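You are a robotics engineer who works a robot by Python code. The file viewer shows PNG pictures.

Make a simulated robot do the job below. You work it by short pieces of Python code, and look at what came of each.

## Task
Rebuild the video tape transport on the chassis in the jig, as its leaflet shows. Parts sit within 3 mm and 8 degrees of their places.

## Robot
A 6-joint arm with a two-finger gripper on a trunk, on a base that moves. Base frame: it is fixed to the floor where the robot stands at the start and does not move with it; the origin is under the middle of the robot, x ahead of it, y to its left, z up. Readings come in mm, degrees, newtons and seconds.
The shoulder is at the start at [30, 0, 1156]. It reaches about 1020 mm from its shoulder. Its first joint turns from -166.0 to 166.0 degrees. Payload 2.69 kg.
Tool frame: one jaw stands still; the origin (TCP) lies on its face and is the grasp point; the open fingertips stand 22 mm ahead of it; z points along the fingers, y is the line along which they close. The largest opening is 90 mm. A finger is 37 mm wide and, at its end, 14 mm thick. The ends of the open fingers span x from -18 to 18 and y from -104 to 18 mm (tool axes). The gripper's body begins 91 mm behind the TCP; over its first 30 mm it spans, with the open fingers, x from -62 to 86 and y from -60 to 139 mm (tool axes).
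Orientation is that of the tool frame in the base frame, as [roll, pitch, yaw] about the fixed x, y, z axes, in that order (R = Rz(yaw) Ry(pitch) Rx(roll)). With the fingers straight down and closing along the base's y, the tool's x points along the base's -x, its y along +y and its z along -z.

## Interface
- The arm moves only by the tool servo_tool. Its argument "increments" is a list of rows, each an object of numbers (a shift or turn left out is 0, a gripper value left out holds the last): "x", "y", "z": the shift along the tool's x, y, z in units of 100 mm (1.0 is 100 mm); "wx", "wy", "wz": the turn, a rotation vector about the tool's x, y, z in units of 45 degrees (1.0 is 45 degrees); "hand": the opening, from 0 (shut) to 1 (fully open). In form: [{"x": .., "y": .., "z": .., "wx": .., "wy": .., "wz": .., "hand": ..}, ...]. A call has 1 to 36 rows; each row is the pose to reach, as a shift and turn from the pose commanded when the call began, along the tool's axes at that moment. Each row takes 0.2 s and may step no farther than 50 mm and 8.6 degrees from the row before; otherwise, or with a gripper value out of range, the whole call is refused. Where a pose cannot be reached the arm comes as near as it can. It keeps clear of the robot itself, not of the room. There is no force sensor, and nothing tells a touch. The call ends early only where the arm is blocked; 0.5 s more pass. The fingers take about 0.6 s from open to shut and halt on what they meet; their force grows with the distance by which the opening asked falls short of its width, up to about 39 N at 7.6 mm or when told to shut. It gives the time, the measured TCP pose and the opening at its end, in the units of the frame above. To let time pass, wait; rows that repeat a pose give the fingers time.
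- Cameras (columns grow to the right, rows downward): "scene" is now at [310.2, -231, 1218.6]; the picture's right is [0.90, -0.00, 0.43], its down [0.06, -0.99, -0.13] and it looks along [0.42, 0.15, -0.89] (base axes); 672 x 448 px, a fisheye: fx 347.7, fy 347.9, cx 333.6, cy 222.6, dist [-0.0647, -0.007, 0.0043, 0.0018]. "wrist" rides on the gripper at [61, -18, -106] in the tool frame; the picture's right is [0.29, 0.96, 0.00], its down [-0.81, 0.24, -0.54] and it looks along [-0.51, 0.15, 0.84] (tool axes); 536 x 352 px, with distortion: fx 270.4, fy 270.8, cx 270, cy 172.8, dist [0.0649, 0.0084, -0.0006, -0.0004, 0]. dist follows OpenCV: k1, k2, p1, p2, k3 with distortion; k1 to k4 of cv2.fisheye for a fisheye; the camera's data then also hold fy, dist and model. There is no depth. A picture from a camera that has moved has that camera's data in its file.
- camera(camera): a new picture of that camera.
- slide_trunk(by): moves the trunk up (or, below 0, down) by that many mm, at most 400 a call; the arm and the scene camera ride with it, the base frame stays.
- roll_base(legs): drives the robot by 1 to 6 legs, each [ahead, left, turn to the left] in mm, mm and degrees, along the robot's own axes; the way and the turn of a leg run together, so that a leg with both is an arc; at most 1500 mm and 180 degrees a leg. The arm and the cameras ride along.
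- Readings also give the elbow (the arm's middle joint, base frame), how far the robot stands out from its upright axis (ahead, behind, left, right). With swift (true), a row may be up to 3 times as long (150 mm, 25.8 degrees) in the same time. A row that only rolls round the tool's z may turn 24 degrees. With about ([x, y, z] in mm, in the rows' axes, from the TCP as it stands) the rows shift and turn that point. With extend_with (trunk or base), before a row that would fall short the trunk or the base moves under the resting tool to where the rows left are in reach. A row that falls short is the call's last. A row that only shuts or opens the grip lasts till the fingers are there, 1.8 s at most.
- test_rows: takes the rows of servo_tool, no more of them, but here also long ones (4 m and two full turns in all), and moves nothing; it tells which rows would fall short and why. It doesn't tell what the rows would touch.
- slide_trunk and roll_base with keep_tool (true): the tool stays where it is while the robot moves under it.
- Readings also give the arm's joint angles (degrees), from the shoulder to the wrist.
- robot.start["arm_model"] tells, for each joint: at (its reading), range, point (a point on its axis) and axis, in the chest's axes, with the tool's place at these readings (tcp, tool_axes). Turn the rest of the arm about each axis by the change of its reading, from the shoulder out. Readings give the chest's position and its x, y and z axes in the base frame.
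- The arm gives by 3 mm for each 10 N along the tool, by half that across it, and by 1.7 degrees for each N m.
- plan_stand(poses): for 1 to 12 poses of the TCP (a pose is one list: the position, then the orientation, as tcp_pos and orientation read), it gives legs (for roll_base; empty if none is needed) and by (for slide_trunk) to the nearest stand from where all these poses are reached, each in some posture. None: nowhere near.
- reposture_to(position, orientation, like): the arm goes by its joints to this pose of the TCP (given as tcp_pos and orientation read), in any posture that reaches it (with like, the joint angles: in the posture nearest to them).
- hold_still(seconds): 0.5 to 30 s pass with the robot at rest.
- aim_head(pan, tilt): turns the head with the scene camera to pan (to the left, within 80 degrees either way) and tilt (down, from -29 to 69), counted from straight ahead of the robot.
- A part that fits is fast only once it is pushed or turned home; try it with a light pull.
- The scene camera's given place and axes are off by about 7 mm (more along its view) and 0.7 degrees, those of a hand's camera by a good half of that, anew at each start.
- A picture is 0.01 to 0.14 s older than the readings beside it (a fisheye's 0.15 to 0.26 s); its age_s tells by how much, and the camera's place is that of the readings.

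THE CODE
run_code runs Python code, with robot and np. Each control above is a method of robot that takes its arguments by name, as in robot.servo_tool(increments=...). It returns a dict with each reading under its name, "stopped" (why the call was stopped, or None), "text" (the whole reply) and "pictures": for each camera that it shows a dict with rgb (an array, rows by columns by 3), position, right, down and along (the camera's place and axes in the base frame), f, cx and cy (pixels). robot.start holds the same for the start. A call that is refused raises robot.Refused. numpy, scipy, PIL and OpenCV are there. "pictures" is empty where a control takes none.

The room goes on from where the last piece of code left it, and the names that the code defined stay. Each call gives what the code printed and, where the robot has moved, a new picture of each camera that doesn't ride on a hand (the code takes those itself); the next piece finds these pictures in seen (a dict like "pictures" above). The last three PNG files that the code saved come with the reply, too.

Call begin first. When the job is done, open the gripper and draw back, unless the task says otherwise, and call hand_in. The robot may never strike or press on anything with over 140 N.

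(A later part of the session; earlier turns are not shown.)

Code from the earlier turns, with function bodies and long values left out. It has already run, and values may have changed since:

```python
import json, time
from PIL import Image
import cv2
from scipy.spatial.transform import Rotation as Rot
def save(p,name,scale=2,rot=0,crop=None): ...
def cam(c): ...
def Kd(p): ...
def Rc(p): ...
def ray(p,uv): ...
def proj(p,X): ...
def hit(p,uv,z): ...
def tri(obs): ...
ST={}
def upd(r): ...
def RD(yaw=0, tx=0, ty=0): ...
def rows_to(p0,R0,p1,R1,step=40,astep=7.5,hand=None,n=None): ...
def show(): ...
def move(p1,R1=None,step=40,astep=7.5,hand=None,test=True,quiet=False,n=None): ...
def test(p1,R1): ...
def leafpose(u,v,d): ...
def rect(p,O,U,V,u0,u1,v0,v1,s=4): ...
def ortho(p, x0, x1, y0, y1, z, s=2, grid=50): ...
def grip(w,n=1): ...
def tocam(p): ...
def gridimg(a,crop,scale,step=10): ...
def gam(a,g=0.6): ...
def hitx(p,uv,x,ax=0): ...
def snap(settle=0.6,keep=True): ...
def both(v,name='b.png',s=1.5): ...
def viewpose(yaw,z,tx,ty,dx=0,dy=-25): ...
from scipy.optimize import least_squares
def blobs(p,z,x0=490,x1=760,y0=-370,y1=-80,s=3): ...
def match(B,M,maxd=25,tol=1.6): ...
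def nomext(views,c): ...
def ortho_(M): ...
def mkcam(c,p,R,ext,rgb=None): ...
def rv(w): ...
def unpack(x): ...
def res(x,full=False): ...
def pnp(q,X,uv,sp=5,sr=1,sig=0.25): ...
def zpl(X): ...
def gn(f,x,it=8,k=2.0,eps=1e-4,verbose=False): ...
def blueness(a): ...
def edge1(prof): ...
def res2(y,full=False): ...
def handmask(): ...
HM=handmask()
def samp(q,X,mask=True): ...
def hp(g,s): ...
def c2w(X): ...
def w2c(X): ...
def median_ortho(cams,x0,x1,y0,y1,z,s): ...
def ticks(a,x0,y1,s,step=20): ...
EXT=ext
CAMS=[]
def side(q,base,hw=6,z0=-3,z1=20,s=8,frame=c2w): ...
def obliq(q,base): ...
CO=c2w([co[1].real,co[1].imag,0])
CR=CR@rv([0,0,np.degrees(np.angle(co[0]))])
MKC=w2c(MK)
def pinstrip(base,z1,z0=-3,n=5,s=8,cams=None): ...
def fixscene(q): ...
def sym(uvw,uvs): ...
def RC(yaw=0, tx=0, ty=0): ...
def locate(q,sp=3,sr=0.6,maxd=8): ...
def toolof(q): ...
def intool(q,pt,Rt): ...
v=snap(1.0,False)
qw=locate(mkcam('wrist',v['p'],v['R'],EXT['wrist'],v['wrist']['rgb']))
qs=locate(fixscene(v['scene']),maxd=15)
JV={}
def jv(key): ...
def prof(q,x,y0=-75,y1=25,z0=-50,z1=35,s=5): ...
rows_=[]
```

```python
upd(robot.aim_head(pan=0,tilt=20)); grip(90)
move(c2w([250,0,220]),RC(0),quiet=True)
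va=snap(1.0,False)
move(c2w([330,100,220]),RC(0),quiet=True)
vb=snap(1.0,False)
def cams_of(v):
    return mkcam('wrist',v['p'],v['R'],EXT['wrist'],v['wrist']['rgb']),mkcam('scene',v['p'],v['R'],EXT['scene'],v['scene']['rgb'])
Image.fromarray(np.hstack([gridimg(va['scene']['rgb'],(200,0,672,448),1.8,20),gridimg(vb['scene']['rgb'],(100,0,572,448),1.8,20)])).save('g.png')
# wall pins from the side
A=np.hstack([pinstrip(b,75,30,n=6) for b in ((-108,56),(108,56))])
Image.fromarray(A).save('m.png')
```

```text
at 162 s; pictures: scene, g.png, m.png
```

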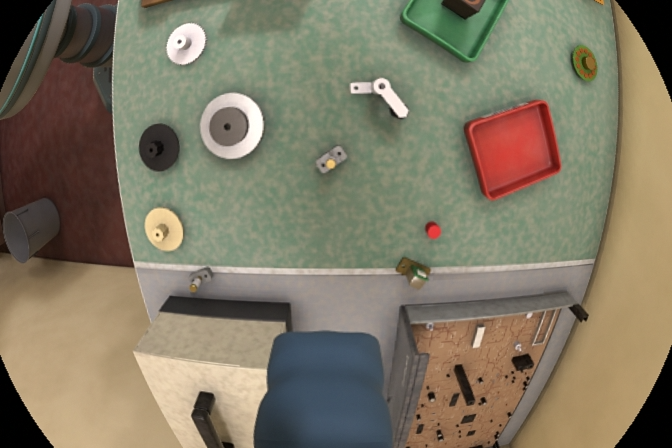

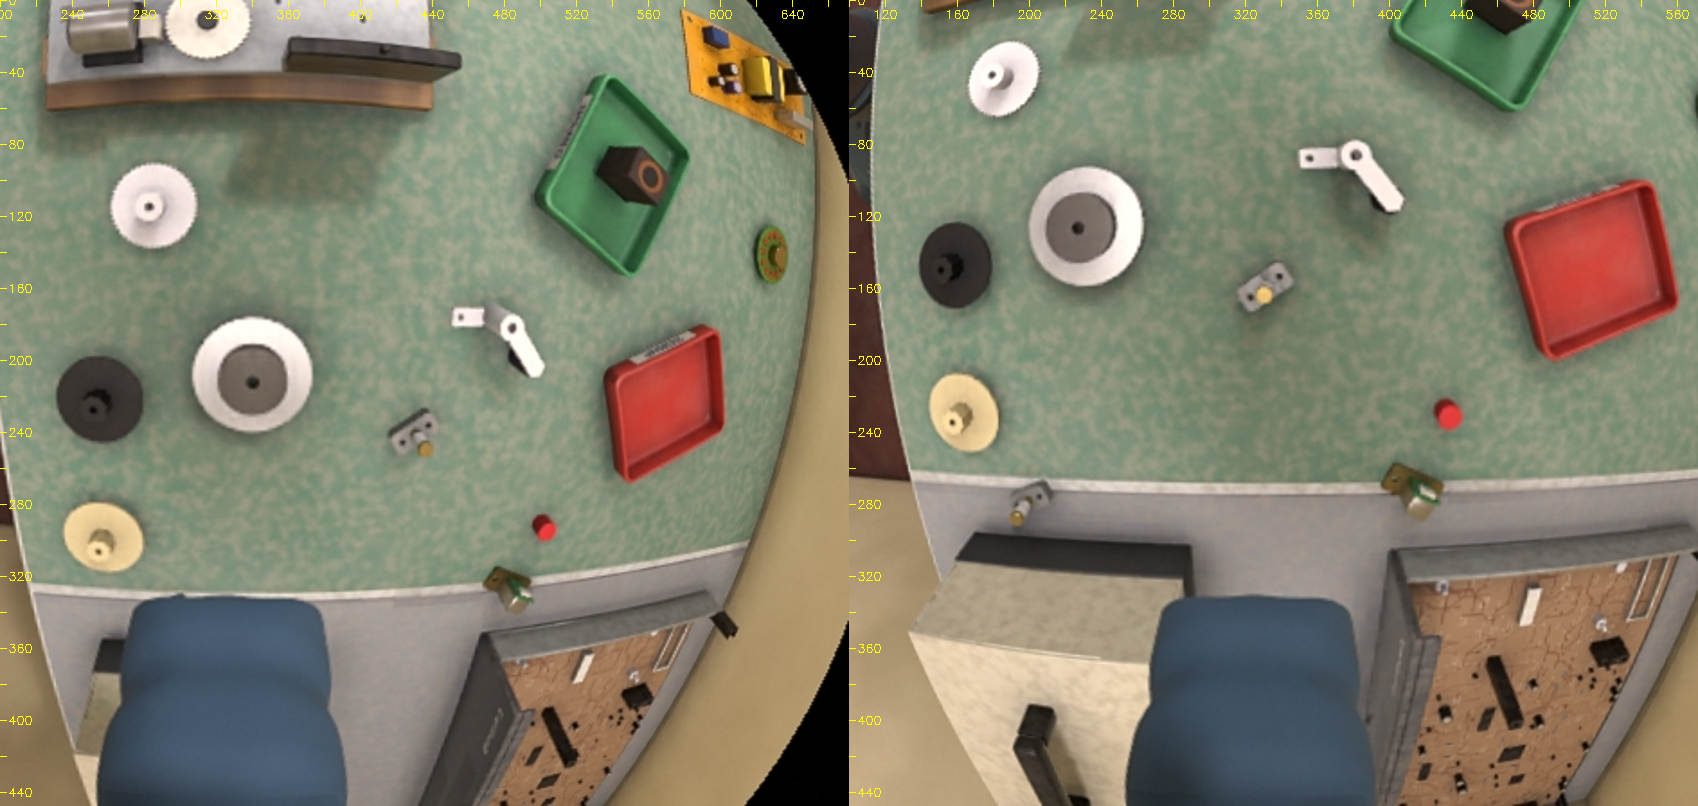

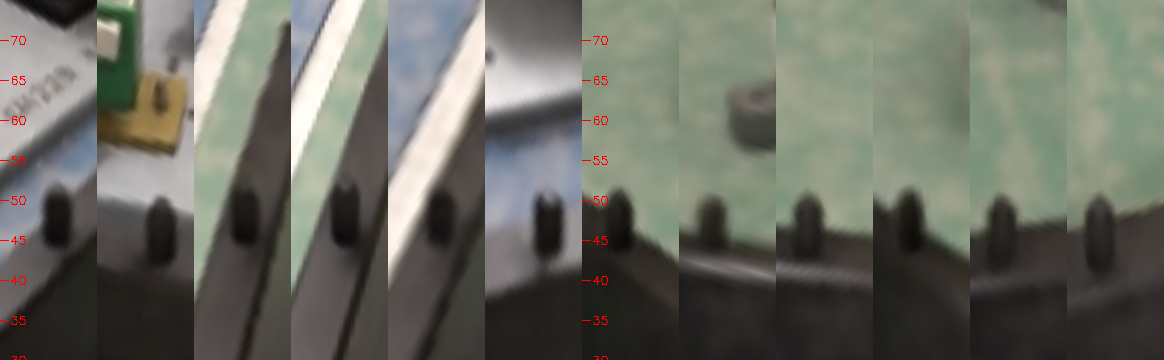

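```python
sa,sb=cams_of(va)[1],cams_of(vb)[1]
for n,a,b in (('boxtop',(241,418),(133,352)),('boxbot',(257,355),(169,296)),('case',(467,351),(401,305)),('casetop',(489,395),(418,353)),('idler',(282.5,114.5),(179.5,42)),('black',(251.5,225),(153.5,148.5)),('cream',(254,306),(157,235)),('udrum',(340,212),(227,126.5)),('pinch',(484,182),(381,86)),('g1',(436,249.5),(330.5,164)),('cap',(502.5,295),(433,231.5)),('stator',(631,141.5),(589,63)),('greenthing',(561,98),(469,-3))):
    X,e=tri([(sa,a),(sb,b)]); print(n,w2c(X),e[0])
print('g2',w2c(hit(sb,(201,275),788)),'ac',w2c(hit(sb,(412,268),783)))
```

```text
boxtop [460.209 -94.554  74.821] [-0.3  0.6]
boxbot [455.125 -93.558 -27.482] [-0.1  0.2]
case [465.314 179.223 -37.993] [ 0.1 -0.2]
casetop [463.071 181.463  49.903] [ 0.3 -0.5]
idler [175.89  -44.209 -19.648] [-0.1  0.1]
black [281.129 -78.784 -22.234] [ 0.2 -0.3]
cream [371.464 -84.018 -15.097] [-0.1  0.1]
udrum [265.158   7.277 -13.184] [ 0. -0.]
pinch [231.938 142.346  -5.064] [-0.  0.]
g1 [300.269 100.18   -5.779] [-0.   0.1]
cap [370.229 201.812 -25.14 ] [ 0.2 -0.2]
stator [165.216 397.204 -28.205] [ 0.5 -0.3]
greenthing [140.117 220.301   8.632] [-0.6  0.5]
g2 [423.311 -43.494 -26.89 ] ac [413.942 185.46  -31.639]
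at 162 s; pictures: none, as the robot has not moved
```

```python
TV=[va,vb]
def go(P,R,**k):
    p_=c2w(P); rows=rows_to(ST['p'],ST['R'],p_,R)
    t=robot.test_rows(increments=rows)['text']
    if 'every row' not in t: print('NOT DONE',P,t); return False
    move(p_,R,quiet=True,**k); return True
for P,yw in (((320,170,80),0),((270,120,60),0),((290,20,60),0),((320,-70,50),0),((230,-60,60),0),((200,-40,90),-45),((230,-60,70),-90),((330,-80,70),-90),((360,-20,80),-90),((300,60,60),-90),((350,150,70),-90),((230,120,80),-90),((180,250,130),-45),((200,0,160),0)):
    if go(P,RC(yw)): TV.append(snap(1.0,False))
print(len(TV))
```

```text
16
at 194 s; pictures: scene
```

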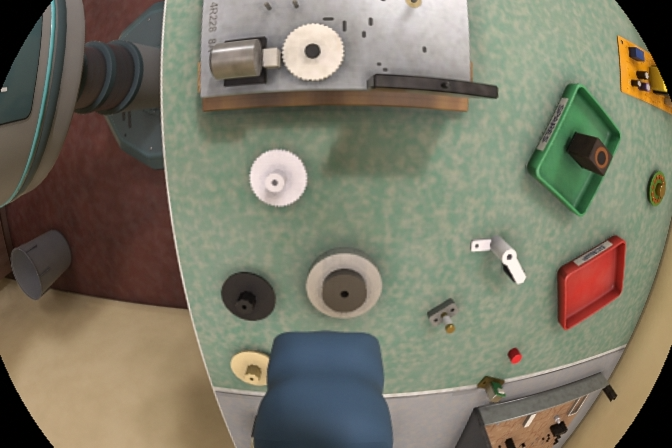

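```python
def warp(q,Xw,interp=cv2.INTER_LINEAR):
    sh=Xw.shape[:-1]; Xf=Xw.reshape(-1,3)
    uv=proj(q,Xf).astype(np.float32).reshape(sh+(2,))
    d=Xf-q['position']; dist=np.linalg.norm(d,axis=1); ca=(d@q['along'])/dist
    a=cv2.remap(q['rgb'],uv[...,0],uv[...,1],interp)
    hm=q.get('mask',HM['scene' if q['model']=='fisheye' else 'wrist'])
    m=cv2.remap(hm,uv[...,0],uv[...,1],cv2.INTER_NEAREST)>0
    m&=(ca>0.45).reshape(sh)
    resn=(q['f']/dist*np.abs(d[:,2])/dist).reshape(sh)
    return a,m,resn
class Mat:
    def __init__(s,x0,x1,y0,y1,z,sc=1.5,frame=None):
        s.x0,s.y1,s.z,s.sc=x0,y1,z,sc
        xx,yy=np.meshgrid(np.arange(x0,x1,1/sc),np.arange(y1,y0,-1/sc)); s.G=np.dstack([xx,yy,np.full_like(xx,z)])
    def feat(s,q):
        a,m,rs=warp(q,c2w(s.G)); a=a.astype(np.float32)+1
        R,Gc,B=a[...,0],a[...,1],a[...,2]
        sm=cv2.GaussianBlur(a,(0,0),1.5)
        green=(sm[...,1]>1.03*sm[...,0])&(sm[...,1]<1.55*sm[...,0])&(sm[...,1]>1.01*sm[...,2])&(sm[...,1]>50)
        m=m&green&(rs>0.55); m=cv2.erode(m.astype(np.uint8),np.ones((5,5),np.uint8))>0
        g=np.where(m,np.log(R),np.nan).astype(np.float32); g=hp(g,5)
        return np.clip(g,-0.15,0.15),rs
    def build(s,cams):
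        num=0;den=0
        for q in cams:
            g,rs=s.feat(q); w=np.where(np.isnan(g),0,np.minimum(rs,2)**3); num=num+np.nan_to_num(g)*w; den=den+w
        s.M=np.where(den>0.1,num/np.maximum(den,1e-6),np.nan).astype(np.float32)
    def corr(s,q,search=5,hs=14,step=20):
        g,rs=s.feat(q); S=int(search*s.sc); H,W=g.shape; X=[];U=[]
        for r in range(hs+S,H-hs-S,step):
            for c in range(hs+S,W-hs-S,step):
                t=g[r-hs:r+hs+1,c-hs:c+hs+1]
                if np.isnan(t[hs,hs]) or np.isnan(t).mean()>0.1: continue
                w=s.M[r-hs-S:r+hs+S+1,c-hs-S:c+hs+S+1]
                if np.isnan(w).mean()>0.2: continue
                cc=cv2.matchTemplate(np.nan_to_num(w),np.nan_to_num(t),cv2.TM_CCOEFF_NORMED)
                i,j=np.unravel_index(np.argmax(cc),cc.shape)
                if cc[i,j]<0.6 or i in(0,2*S) or j in(0,2*S): continue
                di=0.5*(cc[i-1,j]-cc[i+1,j])/(cc[i-1,j]-2*cc[i,j]+cc[i+1,j]); dj=0.5*(cc[i,j-1]-cc[i,j+1])/(cc[i,j-1]-2*cc[i,j]+cc[i,j+1])
                P=s.G[r,c]; U.append(P); X.append(P+np.array([(j+dj-S)/s.sc,-(i+di-S)/s.sc,0]))
        if not X: return np.zeros((0,3)),np.zeros((0,2))
        return c2w(np.array(X)),np.atleast_2d(proj(q,c2w(np.array(U))))
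def markobs(q,maxd=8):
    B=blobs(q,CO[2],CO[0]-135,CO[0]+135,CO[1]-145,CO[1]+145); MKw=c2w(MKC); m=match(B,MKw,maxd)
    if len(m)<5: return np.zeros((0,3)),np.zeros((0,2))
    return MKw[[i for i,j in m]],np.array([proj(q,B[j,:3]) for i,j in m])
# table height in chassis axes
for (xa,xb,ya,yb) in ((-60,80,110,180),(135,150,-90,60),(-100,100,-135,-112)):
  xx,yy=np.meshgrid(np.arange(xa,xb,1.),np.arange(ya,yb,1.)); zs=np.arange(-37,-29,0.5); sc=[]
  for z in zs:
    S=np.array([hp(samp(q,c2w(np.dstack([xx,yy,np.full_like(xx,z)])))[...,0],4) for q in CAMS])
    sc.append(np.nanmean(np.nanmedian(S,0)**2))
  c_=np.polyfit(zs,sc,2); print(zs[np.argmax(sc)],-c_[1]/2/c_[0])
```

```text
-34.0 -34.00277939625249
-33.5 -33.62973470596652
-34.0 -33.76097971671322
at 194 s; pictures: none, as the robot has not moved
```

```python
ZTc=-33.9
mat=Mat(-160,440,-150,450,ZTc)
t0=time.time()
anch=[q for q in CAMS if q['c']=='scene' and q['k'] in (18,20,21,23,8,9,10)]
mat.build(anch)
PC0=[q for v in TV for q in cams_of(v)]
PC=list(PC0)
for it in range(3):
    st=[]
    for i,q in enumerate(PC):
        X,uv=mat.corr(q,5 if it==0 else 3)
        if len(X)<8: st.append((len(X),None)); continue
        o,y_,e=pnp(PC0[i],X,uv,1.5,0.3,0.25); PC[i]=o
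        st.append((len(X),round(float(np.median(np.linalg.norm(proj(o,X)-uv,axis=1))),2),y_[:3].round(1).tolist()))
    mat.build(anch+[q for q,s_ in zip(PC,st) if s_[1] is not None])
    print(time.time()-t0)
for s_ in st: print(s_)
Image.fromarray(np.clip(128+np.nan_to_num(mat.M)*900,0,255).astype(np.uint8)).save('m.png')
```

```text
35.51817584037781
70.32246947288513
106.88009428977966
(183, 0.1, [1.0, 0.7, -0.5])
(346, 0.08, [0.9, 0.1, -0.8])
(205, 0.09, [-1.2, 0.8, -0.7])
(364, 0.08, [-0.2, 0.5, -0.6])
(160, 0.14, [0.3, 0.4, 0.2])
(211, 0.09, [0.2, 0.1, -0.0])
(201, 0.13, [-0.3, 0.3, 0.7])
(193, 0.1, [-0.4, 0.0, 0.5])
(192, 0.15, [0.9, 1.0, 0.8])
(166, 0.09, [0.7, 0.6, 0.5])
(154, 0.13, [-0.3, 1.5, -0.9])
(129, 0.09, [-0.6, 1.3, -1.2])
(151, 0.15, [1.8, 1.0, 0.1])
(164, 0.07, [1.4, 0.8, -0.2])
(164, 0.14, [0.1, 1.2, 0.8])
(183, 0.09, [-1.1, 1.5, 0.7])
(152, 0.1, [-0.0, 0.9, 0.9])
(102, 0.13, [-1.6, 1.4, 0.6])
(103, 0.1, [0.5, 0.7, 0.0])
(102, 0.09, [-1.1, 0.9, -0.1])
(128, 0.09, [2.0, 1.0, 0.9])
(142, 0.09, [0.3, 1.4, 0.6])
(160, 0.12, [0.6, 0.2, -0.3])
(142, 0.12, [-0.8, 0.6, -0.3])
(152, 0.1, [1.2, 0.6, -0.2])
(111, 0.09, [-0.1, 1.1, -0.0])
(203, 0.1, [0.7, 0.4, 0.5])
(221, 0.12, [-0.6, 0.7, 0.5])
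(173, 0.14, [-0.0, 0.2, -0.0])
(372, 0.07, [-1.0, -0.0, -0.4])
(175, 0.1, [0.6, 2.3, 1.2])
(292, 0.08, [0.4, 1.5, 0.9])
at 194 s; pictures: m.png
```

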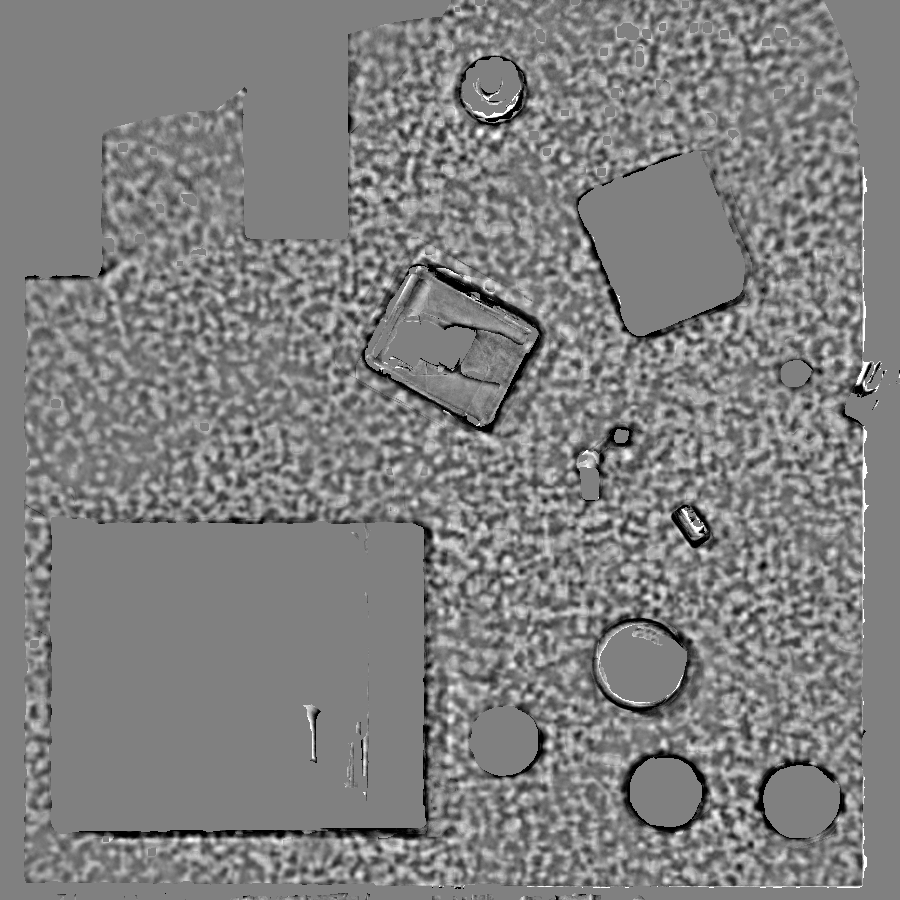

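```python
def nearcams(P,cams,n=10,hw=15):
    L=[]
    for q in cams:
        a=samp(q,c2w(np.array([[P[0]+dx,P[1]+dy,ZTc+10] for dx in(-hw,hw) for dy in(-hw,hw)])))
        if np.isnan(a).any(): continue
        L.append((np.linalg.norm(q['position']-c2w([P[0],P[1],ZTc]))/q['f'],q))
    L.sort(key=lambda t:t[0]); return [q for _,q in L[:n]]
def stack(P,cams,hs,hw=15,s=6):
    out=[]
    xx,yy=np.meshgrid(np.arange(-hw,hw,1/s)+P[0],np.arange(hw,-hw,-1/s)+P[1])
    for h in hs:
        S=np.array([samp(q,c2w(np.dstack([xx,yy,np.full_like(xx,ZTc+h)]))) for q in cams])
        a=np.nan_to_num(np.nanmean(S,0)).astype(np.uint8).copy(); cv2.putText(a,str(h),(2,12),0,0.45,(0,0,255),1); out.append(a)
    return np.hstack(out)
def sides(P,cams,n=4,hw=28,z0=-20,z1=45,s=5,base=None):
    if base is None: base=ZTc
    L=[]
    for q in cams:
        d=q['position']-c2w([P[0],P[1],base]); dist=np.linalg.norm(d); ob=np.arctan2(np.hypot(d[0],d[1]),d[2])
        a,t=side(q,P,hw,base+z0,base+z1,s)
        if np.isnan(a).mean()>0.02: continue
        L.append((np.sin(ob)**1.5*q['f']/dist,np.nan_to_num(a).astype(np.uint8).copy(),np.degrees(ob)))
    L.sort(key=lambda t:-t[0]); out=[]
    for _,a,ob in L[:n]:
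        for z in range(0,int(z1),5):
            r=int((z1-z)*s); cv2.line(a,(0,r),(6,r),(255,0,0),1); cv2.circle(a,(int(hw*s),r),1,(255,0,0),-1); cv2.putText(a,str(z),(8,r+4),0,0.35,(255,0,0),1)
        cv2.putText(a,'%d'%ob,(a.shape[1]-24,12),0,0.4,(0,0,255),1); out.append(a)
    return np.hstack(out)
PP=dict(idler=(176,-44),black=(282,-78),cream=(372,-84),udrum=(266,7),pinch=(232,143),g1=(300,100),cap=(370,202))
Image.fromarray(np.vstack([sides(PP[n],PC,5) for n in ('idler','black','cream')])).save('m.png')
Image.fromarray(np.vstack([stack(PP[n],nearcams(PP[n],PC),(12,14,16,18,20,22,24),12,8) for n in ('idler','black','cream','udrum')])).save('g.png')
```

```text
at 194 s; pictures: m.png, g.png
```

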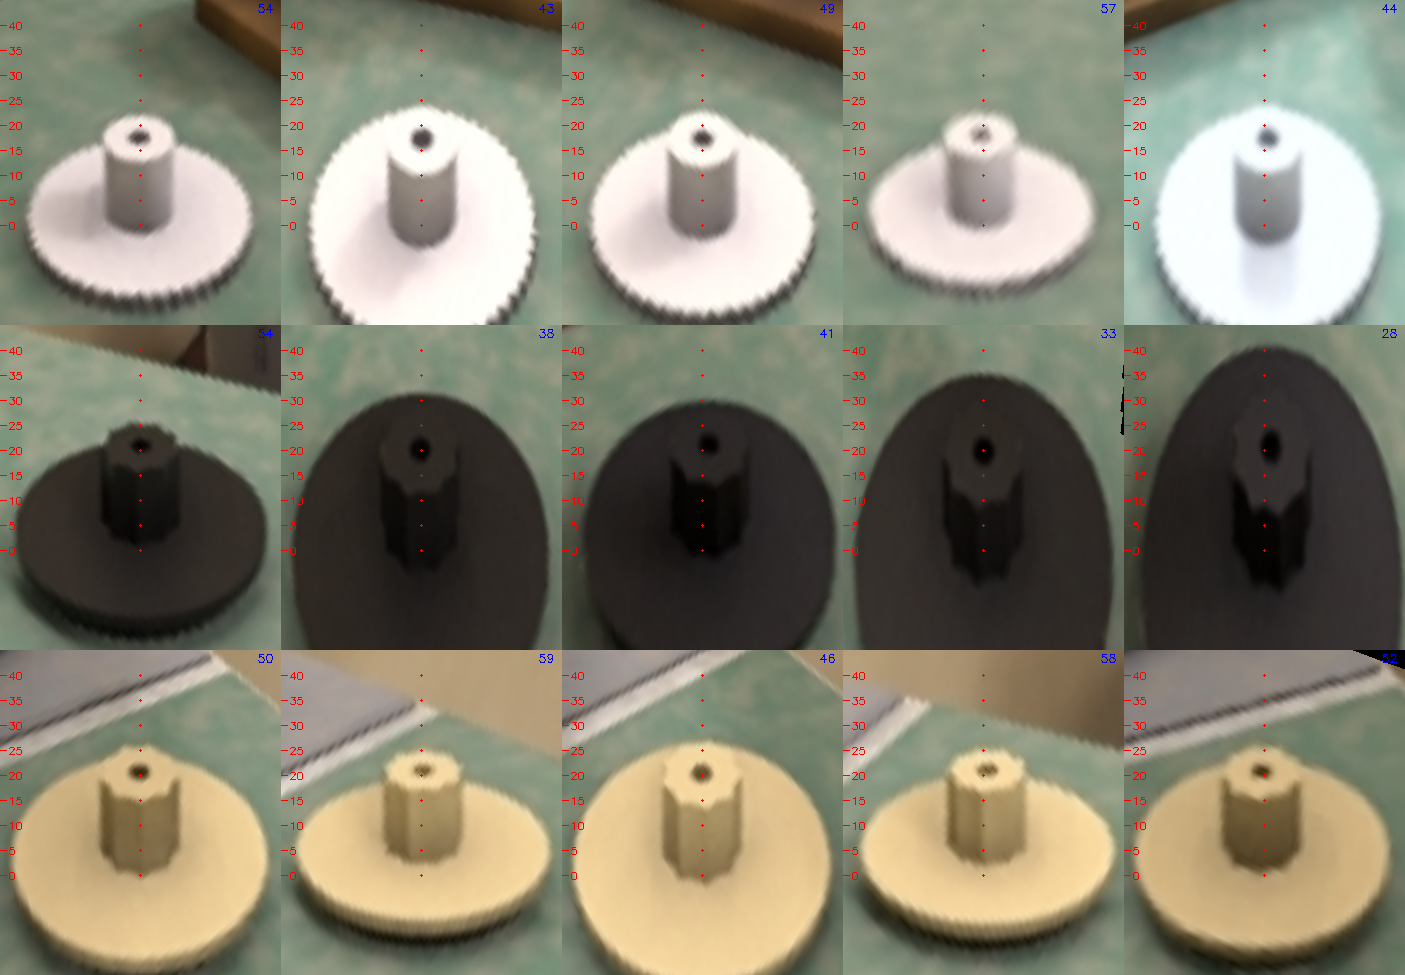

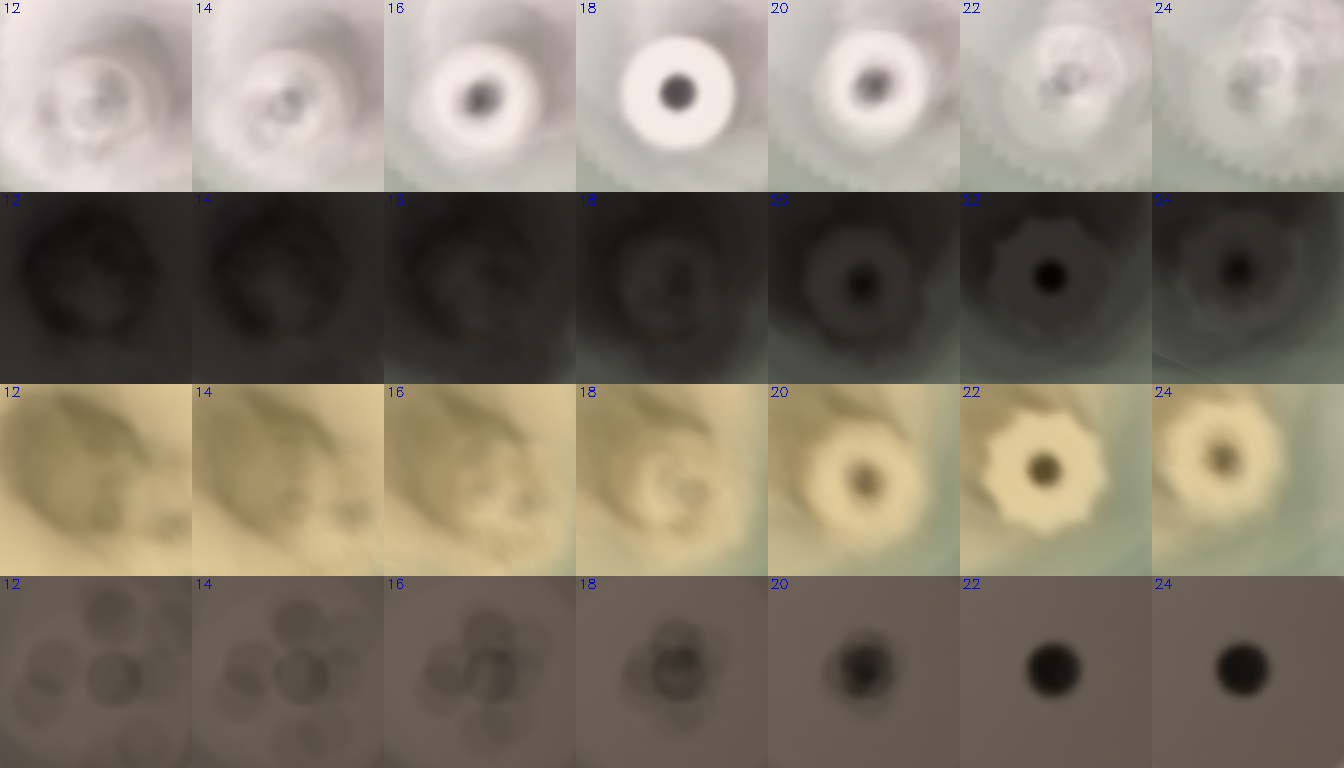

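```python
PP.update(g2=(423,-44),ac=(416,187),stator=(165,397))
Image.fromarray(np.vstack([sides(PP[n],PC,5) for n in ('pinch','g1','cap')])).save('m.png')
Image.fromarray(np.vstack([sides(PP[n],PC,5) for n in ('g2','ac','stator')])).save('g.png')
Image.fromarray(sides(PP['udrum'],PC,4,hw=36,z0=-30,z1=50)).save('b.png')
```

```text
Traceback (most recent call last):
  File "code44", line 4, in <module>
    Image.fromarray(np.vstack([sides(PP[n],PC,5) for n in ('g2','ac','stator')])).save('g.png')
                    ~~~~~~~~~^^^^^^^^^^^^^^^^^^^^^^^^^^^^^^^^^^^^^^^^^^^^^^^^^^^
ValueError: all the input array dimensions except for the concatenation axis must match exactly, but along dimension 1, the array at index 0 has size 1405 and the array at index 2 has size 1124
at 194 s; pictures: m.png
```

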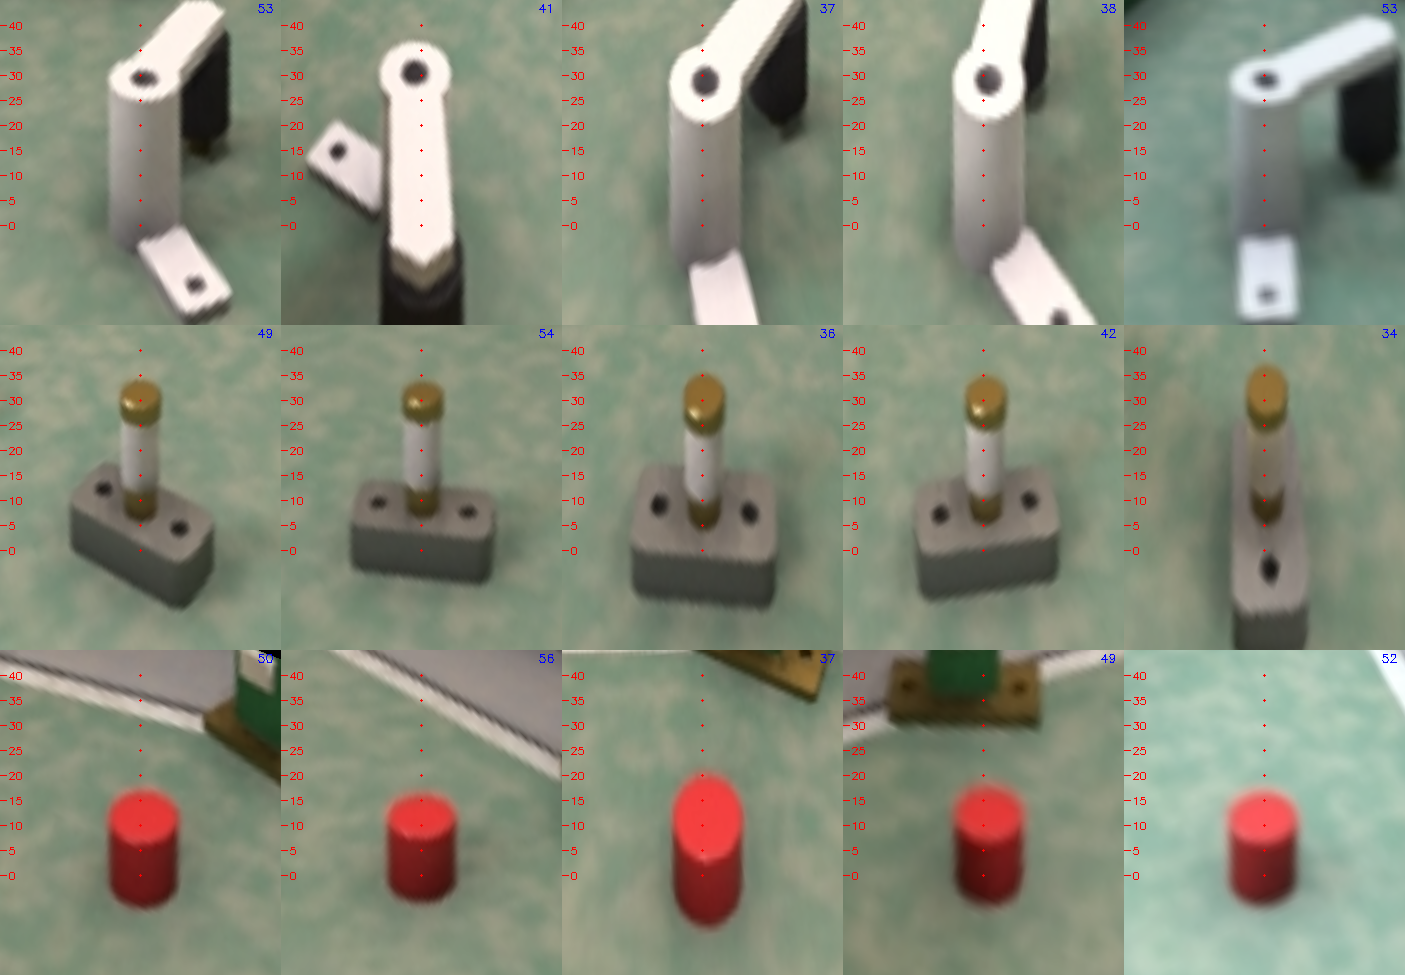

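```python
def vst(L):
    W=max(a.shape[1] for a in L); return np.vstack([np.pad(a,((0,0),(0,W-a.shape[1]),(0,0))) for a in L])
def hst(L):
    H=max(a.shape[0] for a in L); return np.hstack([np.pad(a,((0,H-a.shape[0]),(0,0),(0,0))) for a in L])
def sv(a,n='m.png'): Image.fromarray(a).save(n)
sv(vst([sides(PP[n],PC,5) for n in ('g2','ac','stator')]),'g.png')
sv(sides(PP['udrum'],PC,4,hw=36,z0=-30,z1=50),'b.png')
```

```text
at 194 s; pictures: g.png, b.png
```

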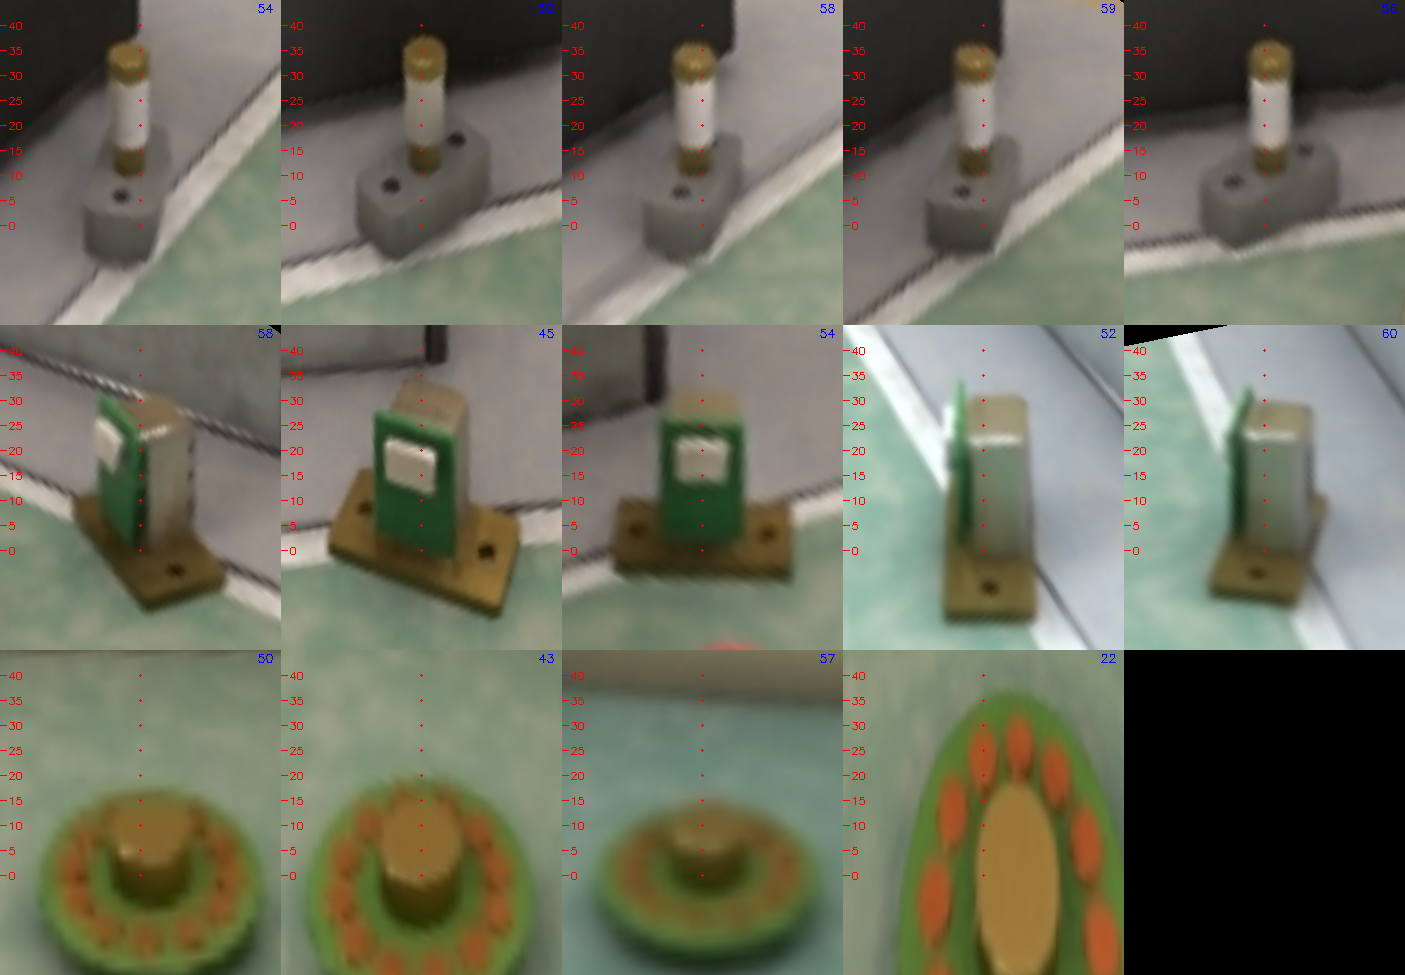

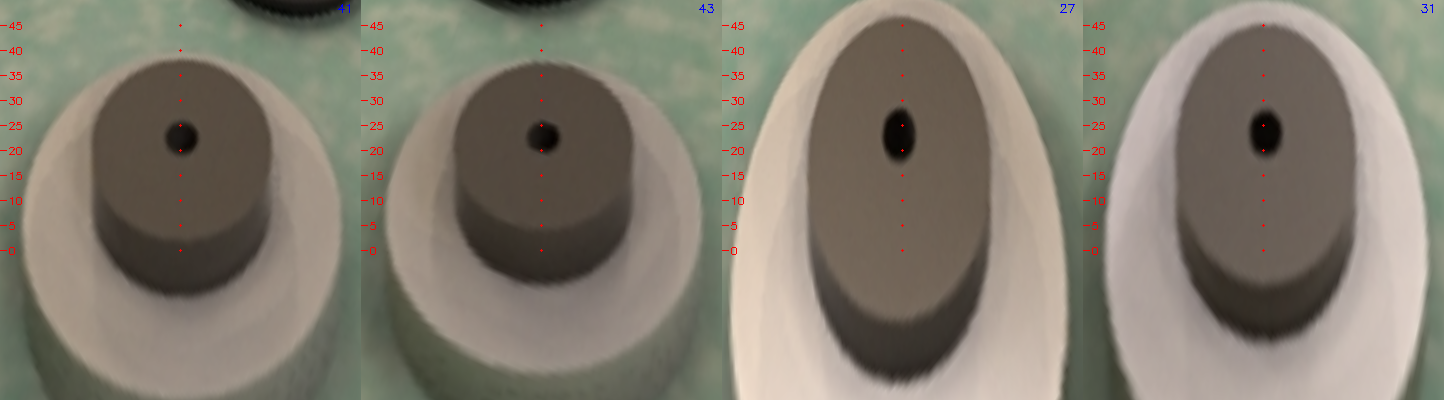

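```python
def submat(m,P,r=170):
    s=Mat.__new__(Mat); s.sc=m.sc; s.z=m.z
    c0=int(np.clip((P[0]-r-m.x0)*m.sc,0,m.G.shape[1]-2)); c1=int(np.clip((P[0]+r-m.x0)*m.sc,c0+2,m.G.shape[1]))
    r0=int(np.clip((m.y1-P[1]-r)*m.sc,0,m.G.shape[0]-2)); r1=int(np.clip((m.y1-P[1]+r)*m.sc,r0+2,m.G.shape[0]))
    s.G=m.G[r0:r1,c0:c1]; s.M=m.M[r0:r1,c0:c1]; return s
def fix(q,sp=1.5,sr=0.3,search=4,r=210):
    Pc=w2c(q['position']); Xs=[];Us=[];W=[]
    cen=Pc+ (q['along']@CR)*min(120,(Pc[2]-ZTc)*0.7)
    nm=0
    if abs(Pc[0])<260 and abs(Pc[1])<240:
        X,uv=markobs(q,search+2); nm=len(X)
        if nm: Xs.append(X);Us.append(uv);W.append(np.full(nm,0.08))
    sm=submat(mat,cen,r)
    if min(sm.M.shape)>60:
        X,uv=sm.corr(q,search)
        if len(X): Xs.append(X);Us.append(uv);W.append(np.full(len(X),0.25))
    o=dict(q); o.update(n=(0,0),e=9,y=np.zeros(6))
    if not Xs: return o
    X=np.vstack(Xs);uv=np.vstack(Us);W=np.concatenate(W)
    if len(X)<6: return o
    R0=Rc(q);p0=q['position']
    def mk_(y):
        o=dict(q);Q=rv(y[3:])@R0;o.update(position=p0+y[:3],right=Q[:,0],down=Q[:,1],along=Q[:,2]);return o
    f=lambda y:np.r_[((proj(mk_(y),X)-uv)/W[:,None]).ravel(),y[:3]/sp,y[3:]/sr]
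    y=least_squares(f,np.zeros(6),loss='soft_l1',f_scale=2).x
    y=least_squares(f,y,loss='cauchy',f_scale=2).x
    o=mk_(y); o.update(n=(nm,len(X)-nm),e=round(float(np.median(np.linalg.norm(proj(o,X)-uv,axis=1))),2),y=y)
    return o
LK={}
def look(scene=False,settle=0.6,quiet=False):
    if settle: upd(robot.hold_still(seconds=settle))
    qw=fix(mkcam('wrist',ST['p'],ST['R'],EXT['wrist'],cam('wrist')['rgb']))
    pt,Rt=toolof(qw)
    L=dict(w=qw,pt=pt,Rt=Rt,P=w2c(pt),R=CR.T@Rt,width=ST['w'],read=w2c(ST['p']))
    if scene:
        ps=cam('scene'); h=ST['r']['head pan, tilt']
        if abs(h[0])<0.5 and abs(h[1]-20)<0.5: q0=mkcam('scene',pt,Rt,EXT['scene'],ps['rgb'])
        else: q0=fixscene(ps); q0['mask']=FULLS
        L['s']=fix(q0,1.5,0.3,5)
    LK.clear(); LK.update(L)
    if not quiet: print('P',L['P'].round(2),'ang',angs(Rt).round(2),'w',ST['w'],'read-vis',(L['read']-L['P']).round(1),qw['n'],qw['e'],(L['s']['n'],L['s']['e']) if scene else '')
    return L
yy,xx=np.mgrid[:448,:672]; FULLS=(np.hypot(xx-333.6,yy-222.6)<335).astype(np.uint8); FULLS[:3]=0;FULLS[-3:]=0
def angs(Rt):
    # yaw, tx, ty as in RC
    xa=CR.T@Rt[:,0]; yw=np.degrees(np.arctan2(xa[0],-xa[1]))
    for _ in range(3):
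        w=Rot.from_matrix(RC(yw).T@Rt).as_rotvec(degrees=True); yw-=w[2]
    return np.array([yw,w[0],w[1]])
def nudge(dP=(0,0,0),dR=None,hand=None,step=20,astep=5,n=None):
    # shift in chassis axes, turn as a world rotation matrix about the TCP; relative to the commanded pose
    R0=ST['R']; R1=R0 if dR is None else dR@R0
    rows=rows_to(np.zeros(3),R0,CR@np.array(dP,float),R1,step,astep,hand,n)
    r=upd(robot.servo_tool(increments=rows))
    if r['stopped']: print('STOPPED',r['stopped'])
    return r
def servo(P,R,tol=0.3,atol=0.3,it=4,scene=False,first=None):
    L=first or look(quiet=True)
    for i in range(it):
        e=np.array(P)-L['P']; dR=R@L['Rt'].T; ea=np.degrees(Rot.from_matrix(dR).magnitude())
        if np.linalg.norm(e)<tol and ea<atol: break
        nudge(e,dR); L=look(quiet=True)
    if scene: L=look(True,0,True)
    print('servo',i,'err',(L['P']-P).round(2),'ang',angs(L['Rt']).round(2),L['w']['n'],L['w']['e'])
    return L
go((215,70,60),RC(-90)); grip(14)
t0=time.time(); L=look(True); print(time.time()-t0)
for d in ((1,0,0),(1,0,0),(-1,0,0),(-0.5,0,0),(0,1,0),(0,0.5,0),(0,-1,0),(0,0,-1),(0,0,-1),(0,0,0.5),(0,0,-10)):
    P0=L['P'].copy(); nudge(d); L=look(quiet=True); print(d,(L['P']-P0).round(2),angs(L['Rt']).round(2),(L['read']-L['P']).round(1))
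```

```text
P [214.41  72.49  63.45] ang [-89.85   0.12  -0.2 ] w 13.9 read-vis [0.9 0.1 0.4] (0, 134) 0.12 ((15, 178), 0.17)
6.340559959411621
(1, 0, 0) [-0. -0. -0.] [-89.85   0.11  -0.2 ] [0.9 0.1 0.4]
(1, 0, 0) [ 0.85  0.   -0.39] [-89.85   0.15  -0.21] [-0.  -0.1  0.2]
(-1, 0, 0) [-0.01 -0.02  0.  ] [-89.84   0.14  -0.22] [-0.  -0.   0.2]
(-0.5, 0, 0) [-1.09 -0.08  0.6 ] [-89.85   0.12  -0.21] [ 0.3 -1.4  0.2]
(0, 1, 0) [-0.14  0.98 -0.44] [-89.85   0.14  -0.22] [ 0.   0.5 -0.1]
(0, 0.5, 0) [0.71 0.85 0.18] [-89.84   0.13  -0.21] [0.4 0.1 0.6]
(0, -1, 0) [-0.11 -1.08 -0.41] [-89.84   0.12  -0.22] [ 1.1  0.5 -0.2]
(0, 0, -1) [-0.21 -0.02 -0.82] [-89.84   0.13  -0.21] [-0.1 -0.2  1.5]
(0, 0, -1) [-0.14 -0.11 -0.44] [-89.84   0.13  -0.21] [-0.1 -0.3  1.6]
(0, 0, 0.5) [0.   0.02 0.04] [-89.85   0.12  -0.21] [-0.1 -0.2  1.5]
(0, 0, -10) [ -0.15  -0.06 -10.23] [-89.84   0.12  -0.22] [ 0.5 -0.8 -0. ]
at 210 s; pictures: scene
```

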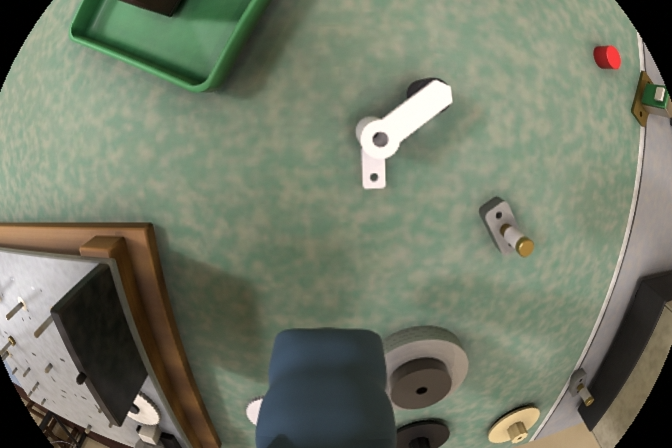

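```python
L=servo((215,70,-4),RC(-90),0.6)
zc=L['P'][2]
for i in range(9):
    nudge((0,0,-1.5)); zc-=1.5; L=look(quiet=True); print(round(zc,1),L['P'].round(2),angs(L['Rt']).round(2),(L['read']-L['P']).round(1),L['w']['n'])
    if L['P'][2]-zc>2.2: break
sv(gridimg(L['w']['rgb'],(130,40,400,260),4),'g.png')
nudge((0,0,12)); L=look()
```

```text
servo 3 err [ 0.12 -0.75  0.66] ang [-90.35  -0.17  -0.  ] (0, 101) 0.15
-4.8 [215.89  69.1   -4.77] [-90.34  -0.18  -0.  ] [ 0.2  0.7 -0.1] (0, 96)
-6.3 [215.42  69.81  -6.88] [-90.33  -0.19   0.  ] [ 0.1 -0.1  0.8] (0, 97)
-7.8 [214.92  69.41  -7.94] [-90.33  -0.19  -0.  ] [-0.3  0.1  0.5] (0, 97)
-9.3 [214.74  69.3   -9.34] [-90.33  -0.21  -0.01] [ 0.2 -0.4  0.2] (0, 94)
-10.8 [215.39  70.18 -11.06] [-90.35  -0.2    0.02] [1.5 0.4 0.4] (0, 93)
-12.3 [215.37  70.12 -11.09] [-90.33  -0.23   0.02] [1.5 0.4 0.4] (0, 94)
-13.8 [215.37  70.15 -11.1 ] [-90.35  -0.2    0.03] [1.5 0.4 0.4] (0, 94)
P [215.99  69.93  -1.24] ang [-90.33  -0.19   0.  ] w 13.9 read-vis [ 1.  -0.8 -0.1] (0, 102) 0.15
at 225 s; pictures: scene, g.png
```

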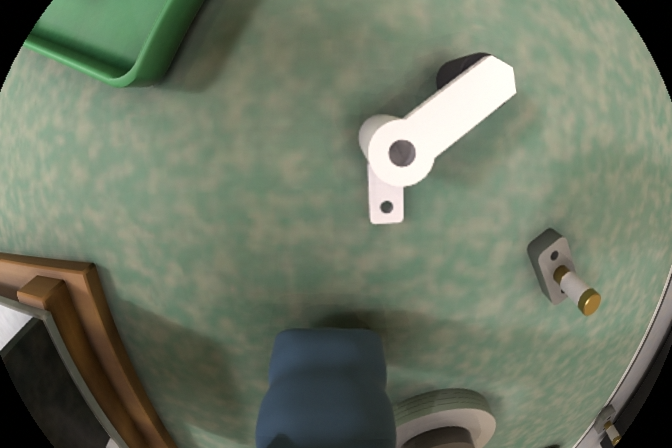

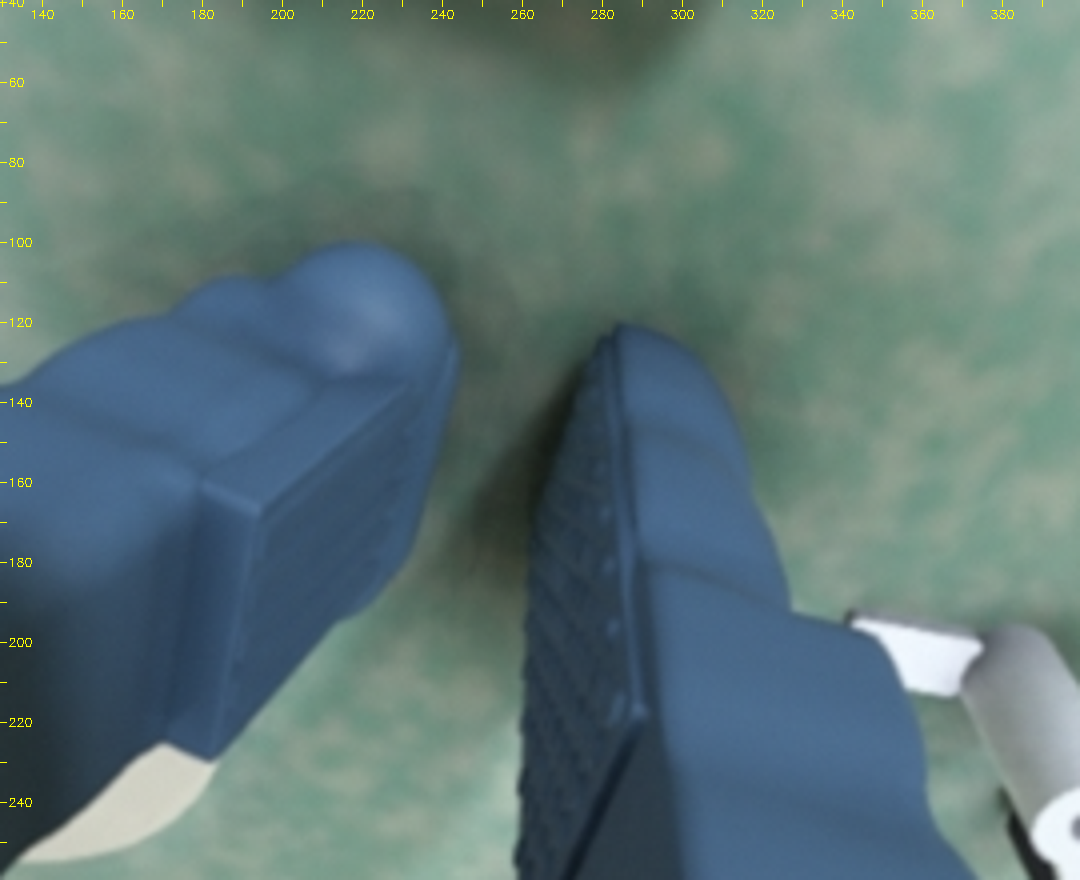

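```python
def probe(P,R,dz=1.5,n=12,lag=2.0,verbose=True):
    L=servo(P,R,0.9,0.5,2); zc=L['P'][2]
    for i in range(n):
        nudge((0,0,-dz)); zc-=dz; L=look(quiet=True)
        if verbose: print(round(zc,1),L['P'].round(2),angs(L['Rt']).round(2),L['width'],L['w']['n'])
        if L['P'][2]-zc>lag: break
    return L
go((205,60,15),RC(-90,-30))
L=probe((205,60,-3),RC(-90,-30)); print('depth',L['P'][2]-ZTc)
sv(gridimg(L['w']['rgb'],(130,40,400,260),4),'g.png')
nudge((0,0,25)); grip(44)
go((195,70,15),RC(-90,-15))
L=probe((195,70,2),RC(-90,-15)); print('depth',L['P'][2]-ZTc)
nudge((0,0,50))
```

```text
NOT DONE (205, 60, 15) would fall short: row 3, 4 (row 3: the arm can't take that pose from this posture; short by 6.0 mm and 8.0 degrees; another posture of the arm reaches the last pose; with extend_with the robot looks for a place from which the rows are in reach)
servo 1 err [-0.24  0.51  0.24] ang [-89.59 -29.87  -0.31] (0, 58) 0.16
-4.3 [204.63  60.37  -4.17] [-89.58 -29.86  -0.29] 13.9 (0, 64)
-5.8 [204.49  60.24  -5.5 ] [-89.58 -29.84  -0.28] 13.9 (0, 61)
-7.3 [204.58  60.47  -7.28] [-89.58 -29.79  -0.26] 13.9 (0, 58)
-8.8 [204.53  60.09  -7.97] [-89.57 -29.72  -0.22] 13.5 (0, 58)
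-10.3 [204.61  59.85  -8.19] [-89.57 -29.79  -0.01] 13.5 (0, 59)
depth 25.708847177385444
servo 1 err [-0.13 -0.53 -0.16] ang [-90.14 -14.76   0.22] (0, 94) 0.19
0.3 [194.94  70.15   1.07] [-90.15 -14.75   0.22] 44.0 (0, 96)
-1.2 [194.99  70.82  -0.7 ] [-90.15 -14.72   0.21] 44.0 (0, 94)
-2.7 [194.12  70.52  -2.49] [-90.14 -14.73   0.21] 44.0 (0, 92)
-4.2 [194.04  69.34  -3.03] [-90.15 -14.58   0.08] 42.9 (0, 90)
-5.7 [193.96  68.19  -3.52] [-90.12 -14.49  -0.07] 41.7 (0, 90)
depth 30.37923124839645
at 249 s; pictures: scene, g.png
```

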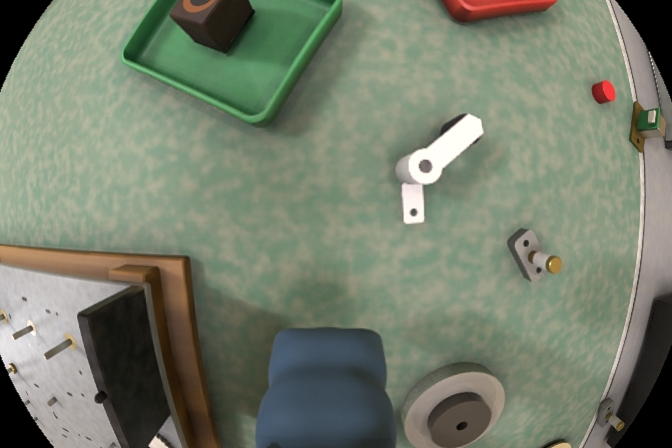

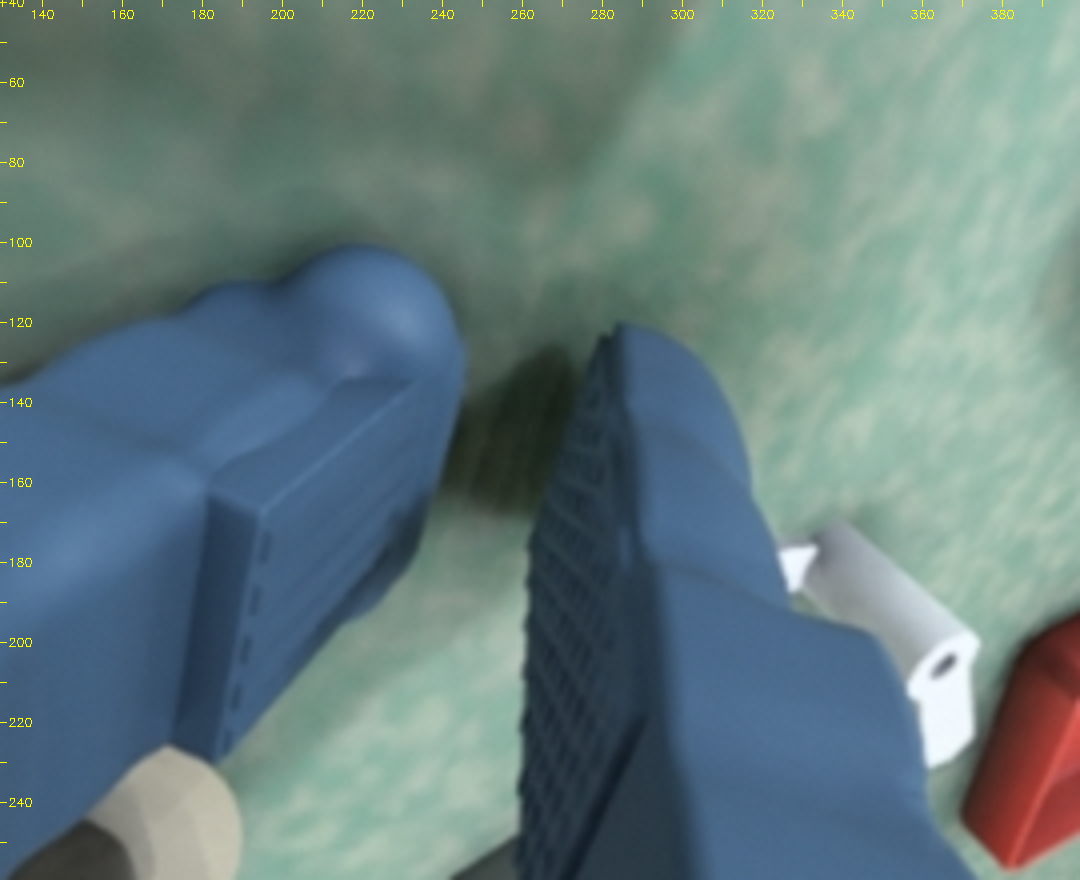

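```python
def go(P,R,**k):
    p_=c2w(P); rows=rows_to(ST['p'],ST['R'],p_,R,k.get('step',40))
    t=robot.test_rows(increments=rows)['text']
    if 'every row' not in t: raise RuntimeError(str(P)+t)
    r=move(p_,R,quiet=True,**k)
    if r['stopped']: raise RuntimeError(r['stopped'])
    return True
def darkspot(cams,P,z,hw=5,s=8,sign=-1):
    xx,yy=np.meshgrid(np.arange(-hw,hw+1e-6,1/s)+P[0],np.arange(-hw,hw+1e-6,1/s)+P[1])
    g=np.nanmean([samp(q,c2w(np.dstack([xx,yy,np.full_like(xx,z)]))).mean(2) for q in cams],0)*sign
    w=np.clip(g-(g.max()+np.median(g))/2,0,None); return np.array([(xx*w).sum(),(yy*w).sum()])/w.sum()
for n,h in (('idler',18),('black',22),('cream',22),('udrum',23),('pinch',30)):
    PP[n]=darkspot(nearcams(PP[n],PC),PP[n],ZTc+h); print(n,PP[n])
TIP=22.8
go((176,-34,50),RC(-90)); grip(32)
P=np.array([PP['idler'][0],PP['idler'][1]+7+1.5,ZTc+4+TIP+18])
L=servo(P,RC(-90),0.6)
P[2]-=16; nudge((0,0,-16)); L=look(True)
def two(L,cw=(150,50,380,260),cs=(200,200,460,400),n='g.png',sc=3.5):
    A=[gridimg(L['w']['rgb'],cw,sc)]
    if 's' in L: A.append(gridimg(L['s']['rgb'],cs,sc))
    sv(hst(A),n)
two(L)
```

```text
idler [176.639 -43.526]
black [281.239 -76.554]
cream [370.491 -82.737]
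udrum [265.349   7.328]
pinch [232.195 141.743]
servo 2 err [ 0.48 -0.05  0.13] ang [-90.17   0.17   0.05] (0, 86) 0.15
P [176.87 -35.26  -5.07] ang [-90.18   0.17   0.02] w 31.9 read-vis [-0.6 -0.2  0.7] (0, 80) 0.22 ((0, 51), 0.24)
at 256 s; pictures: scene, g.png
```

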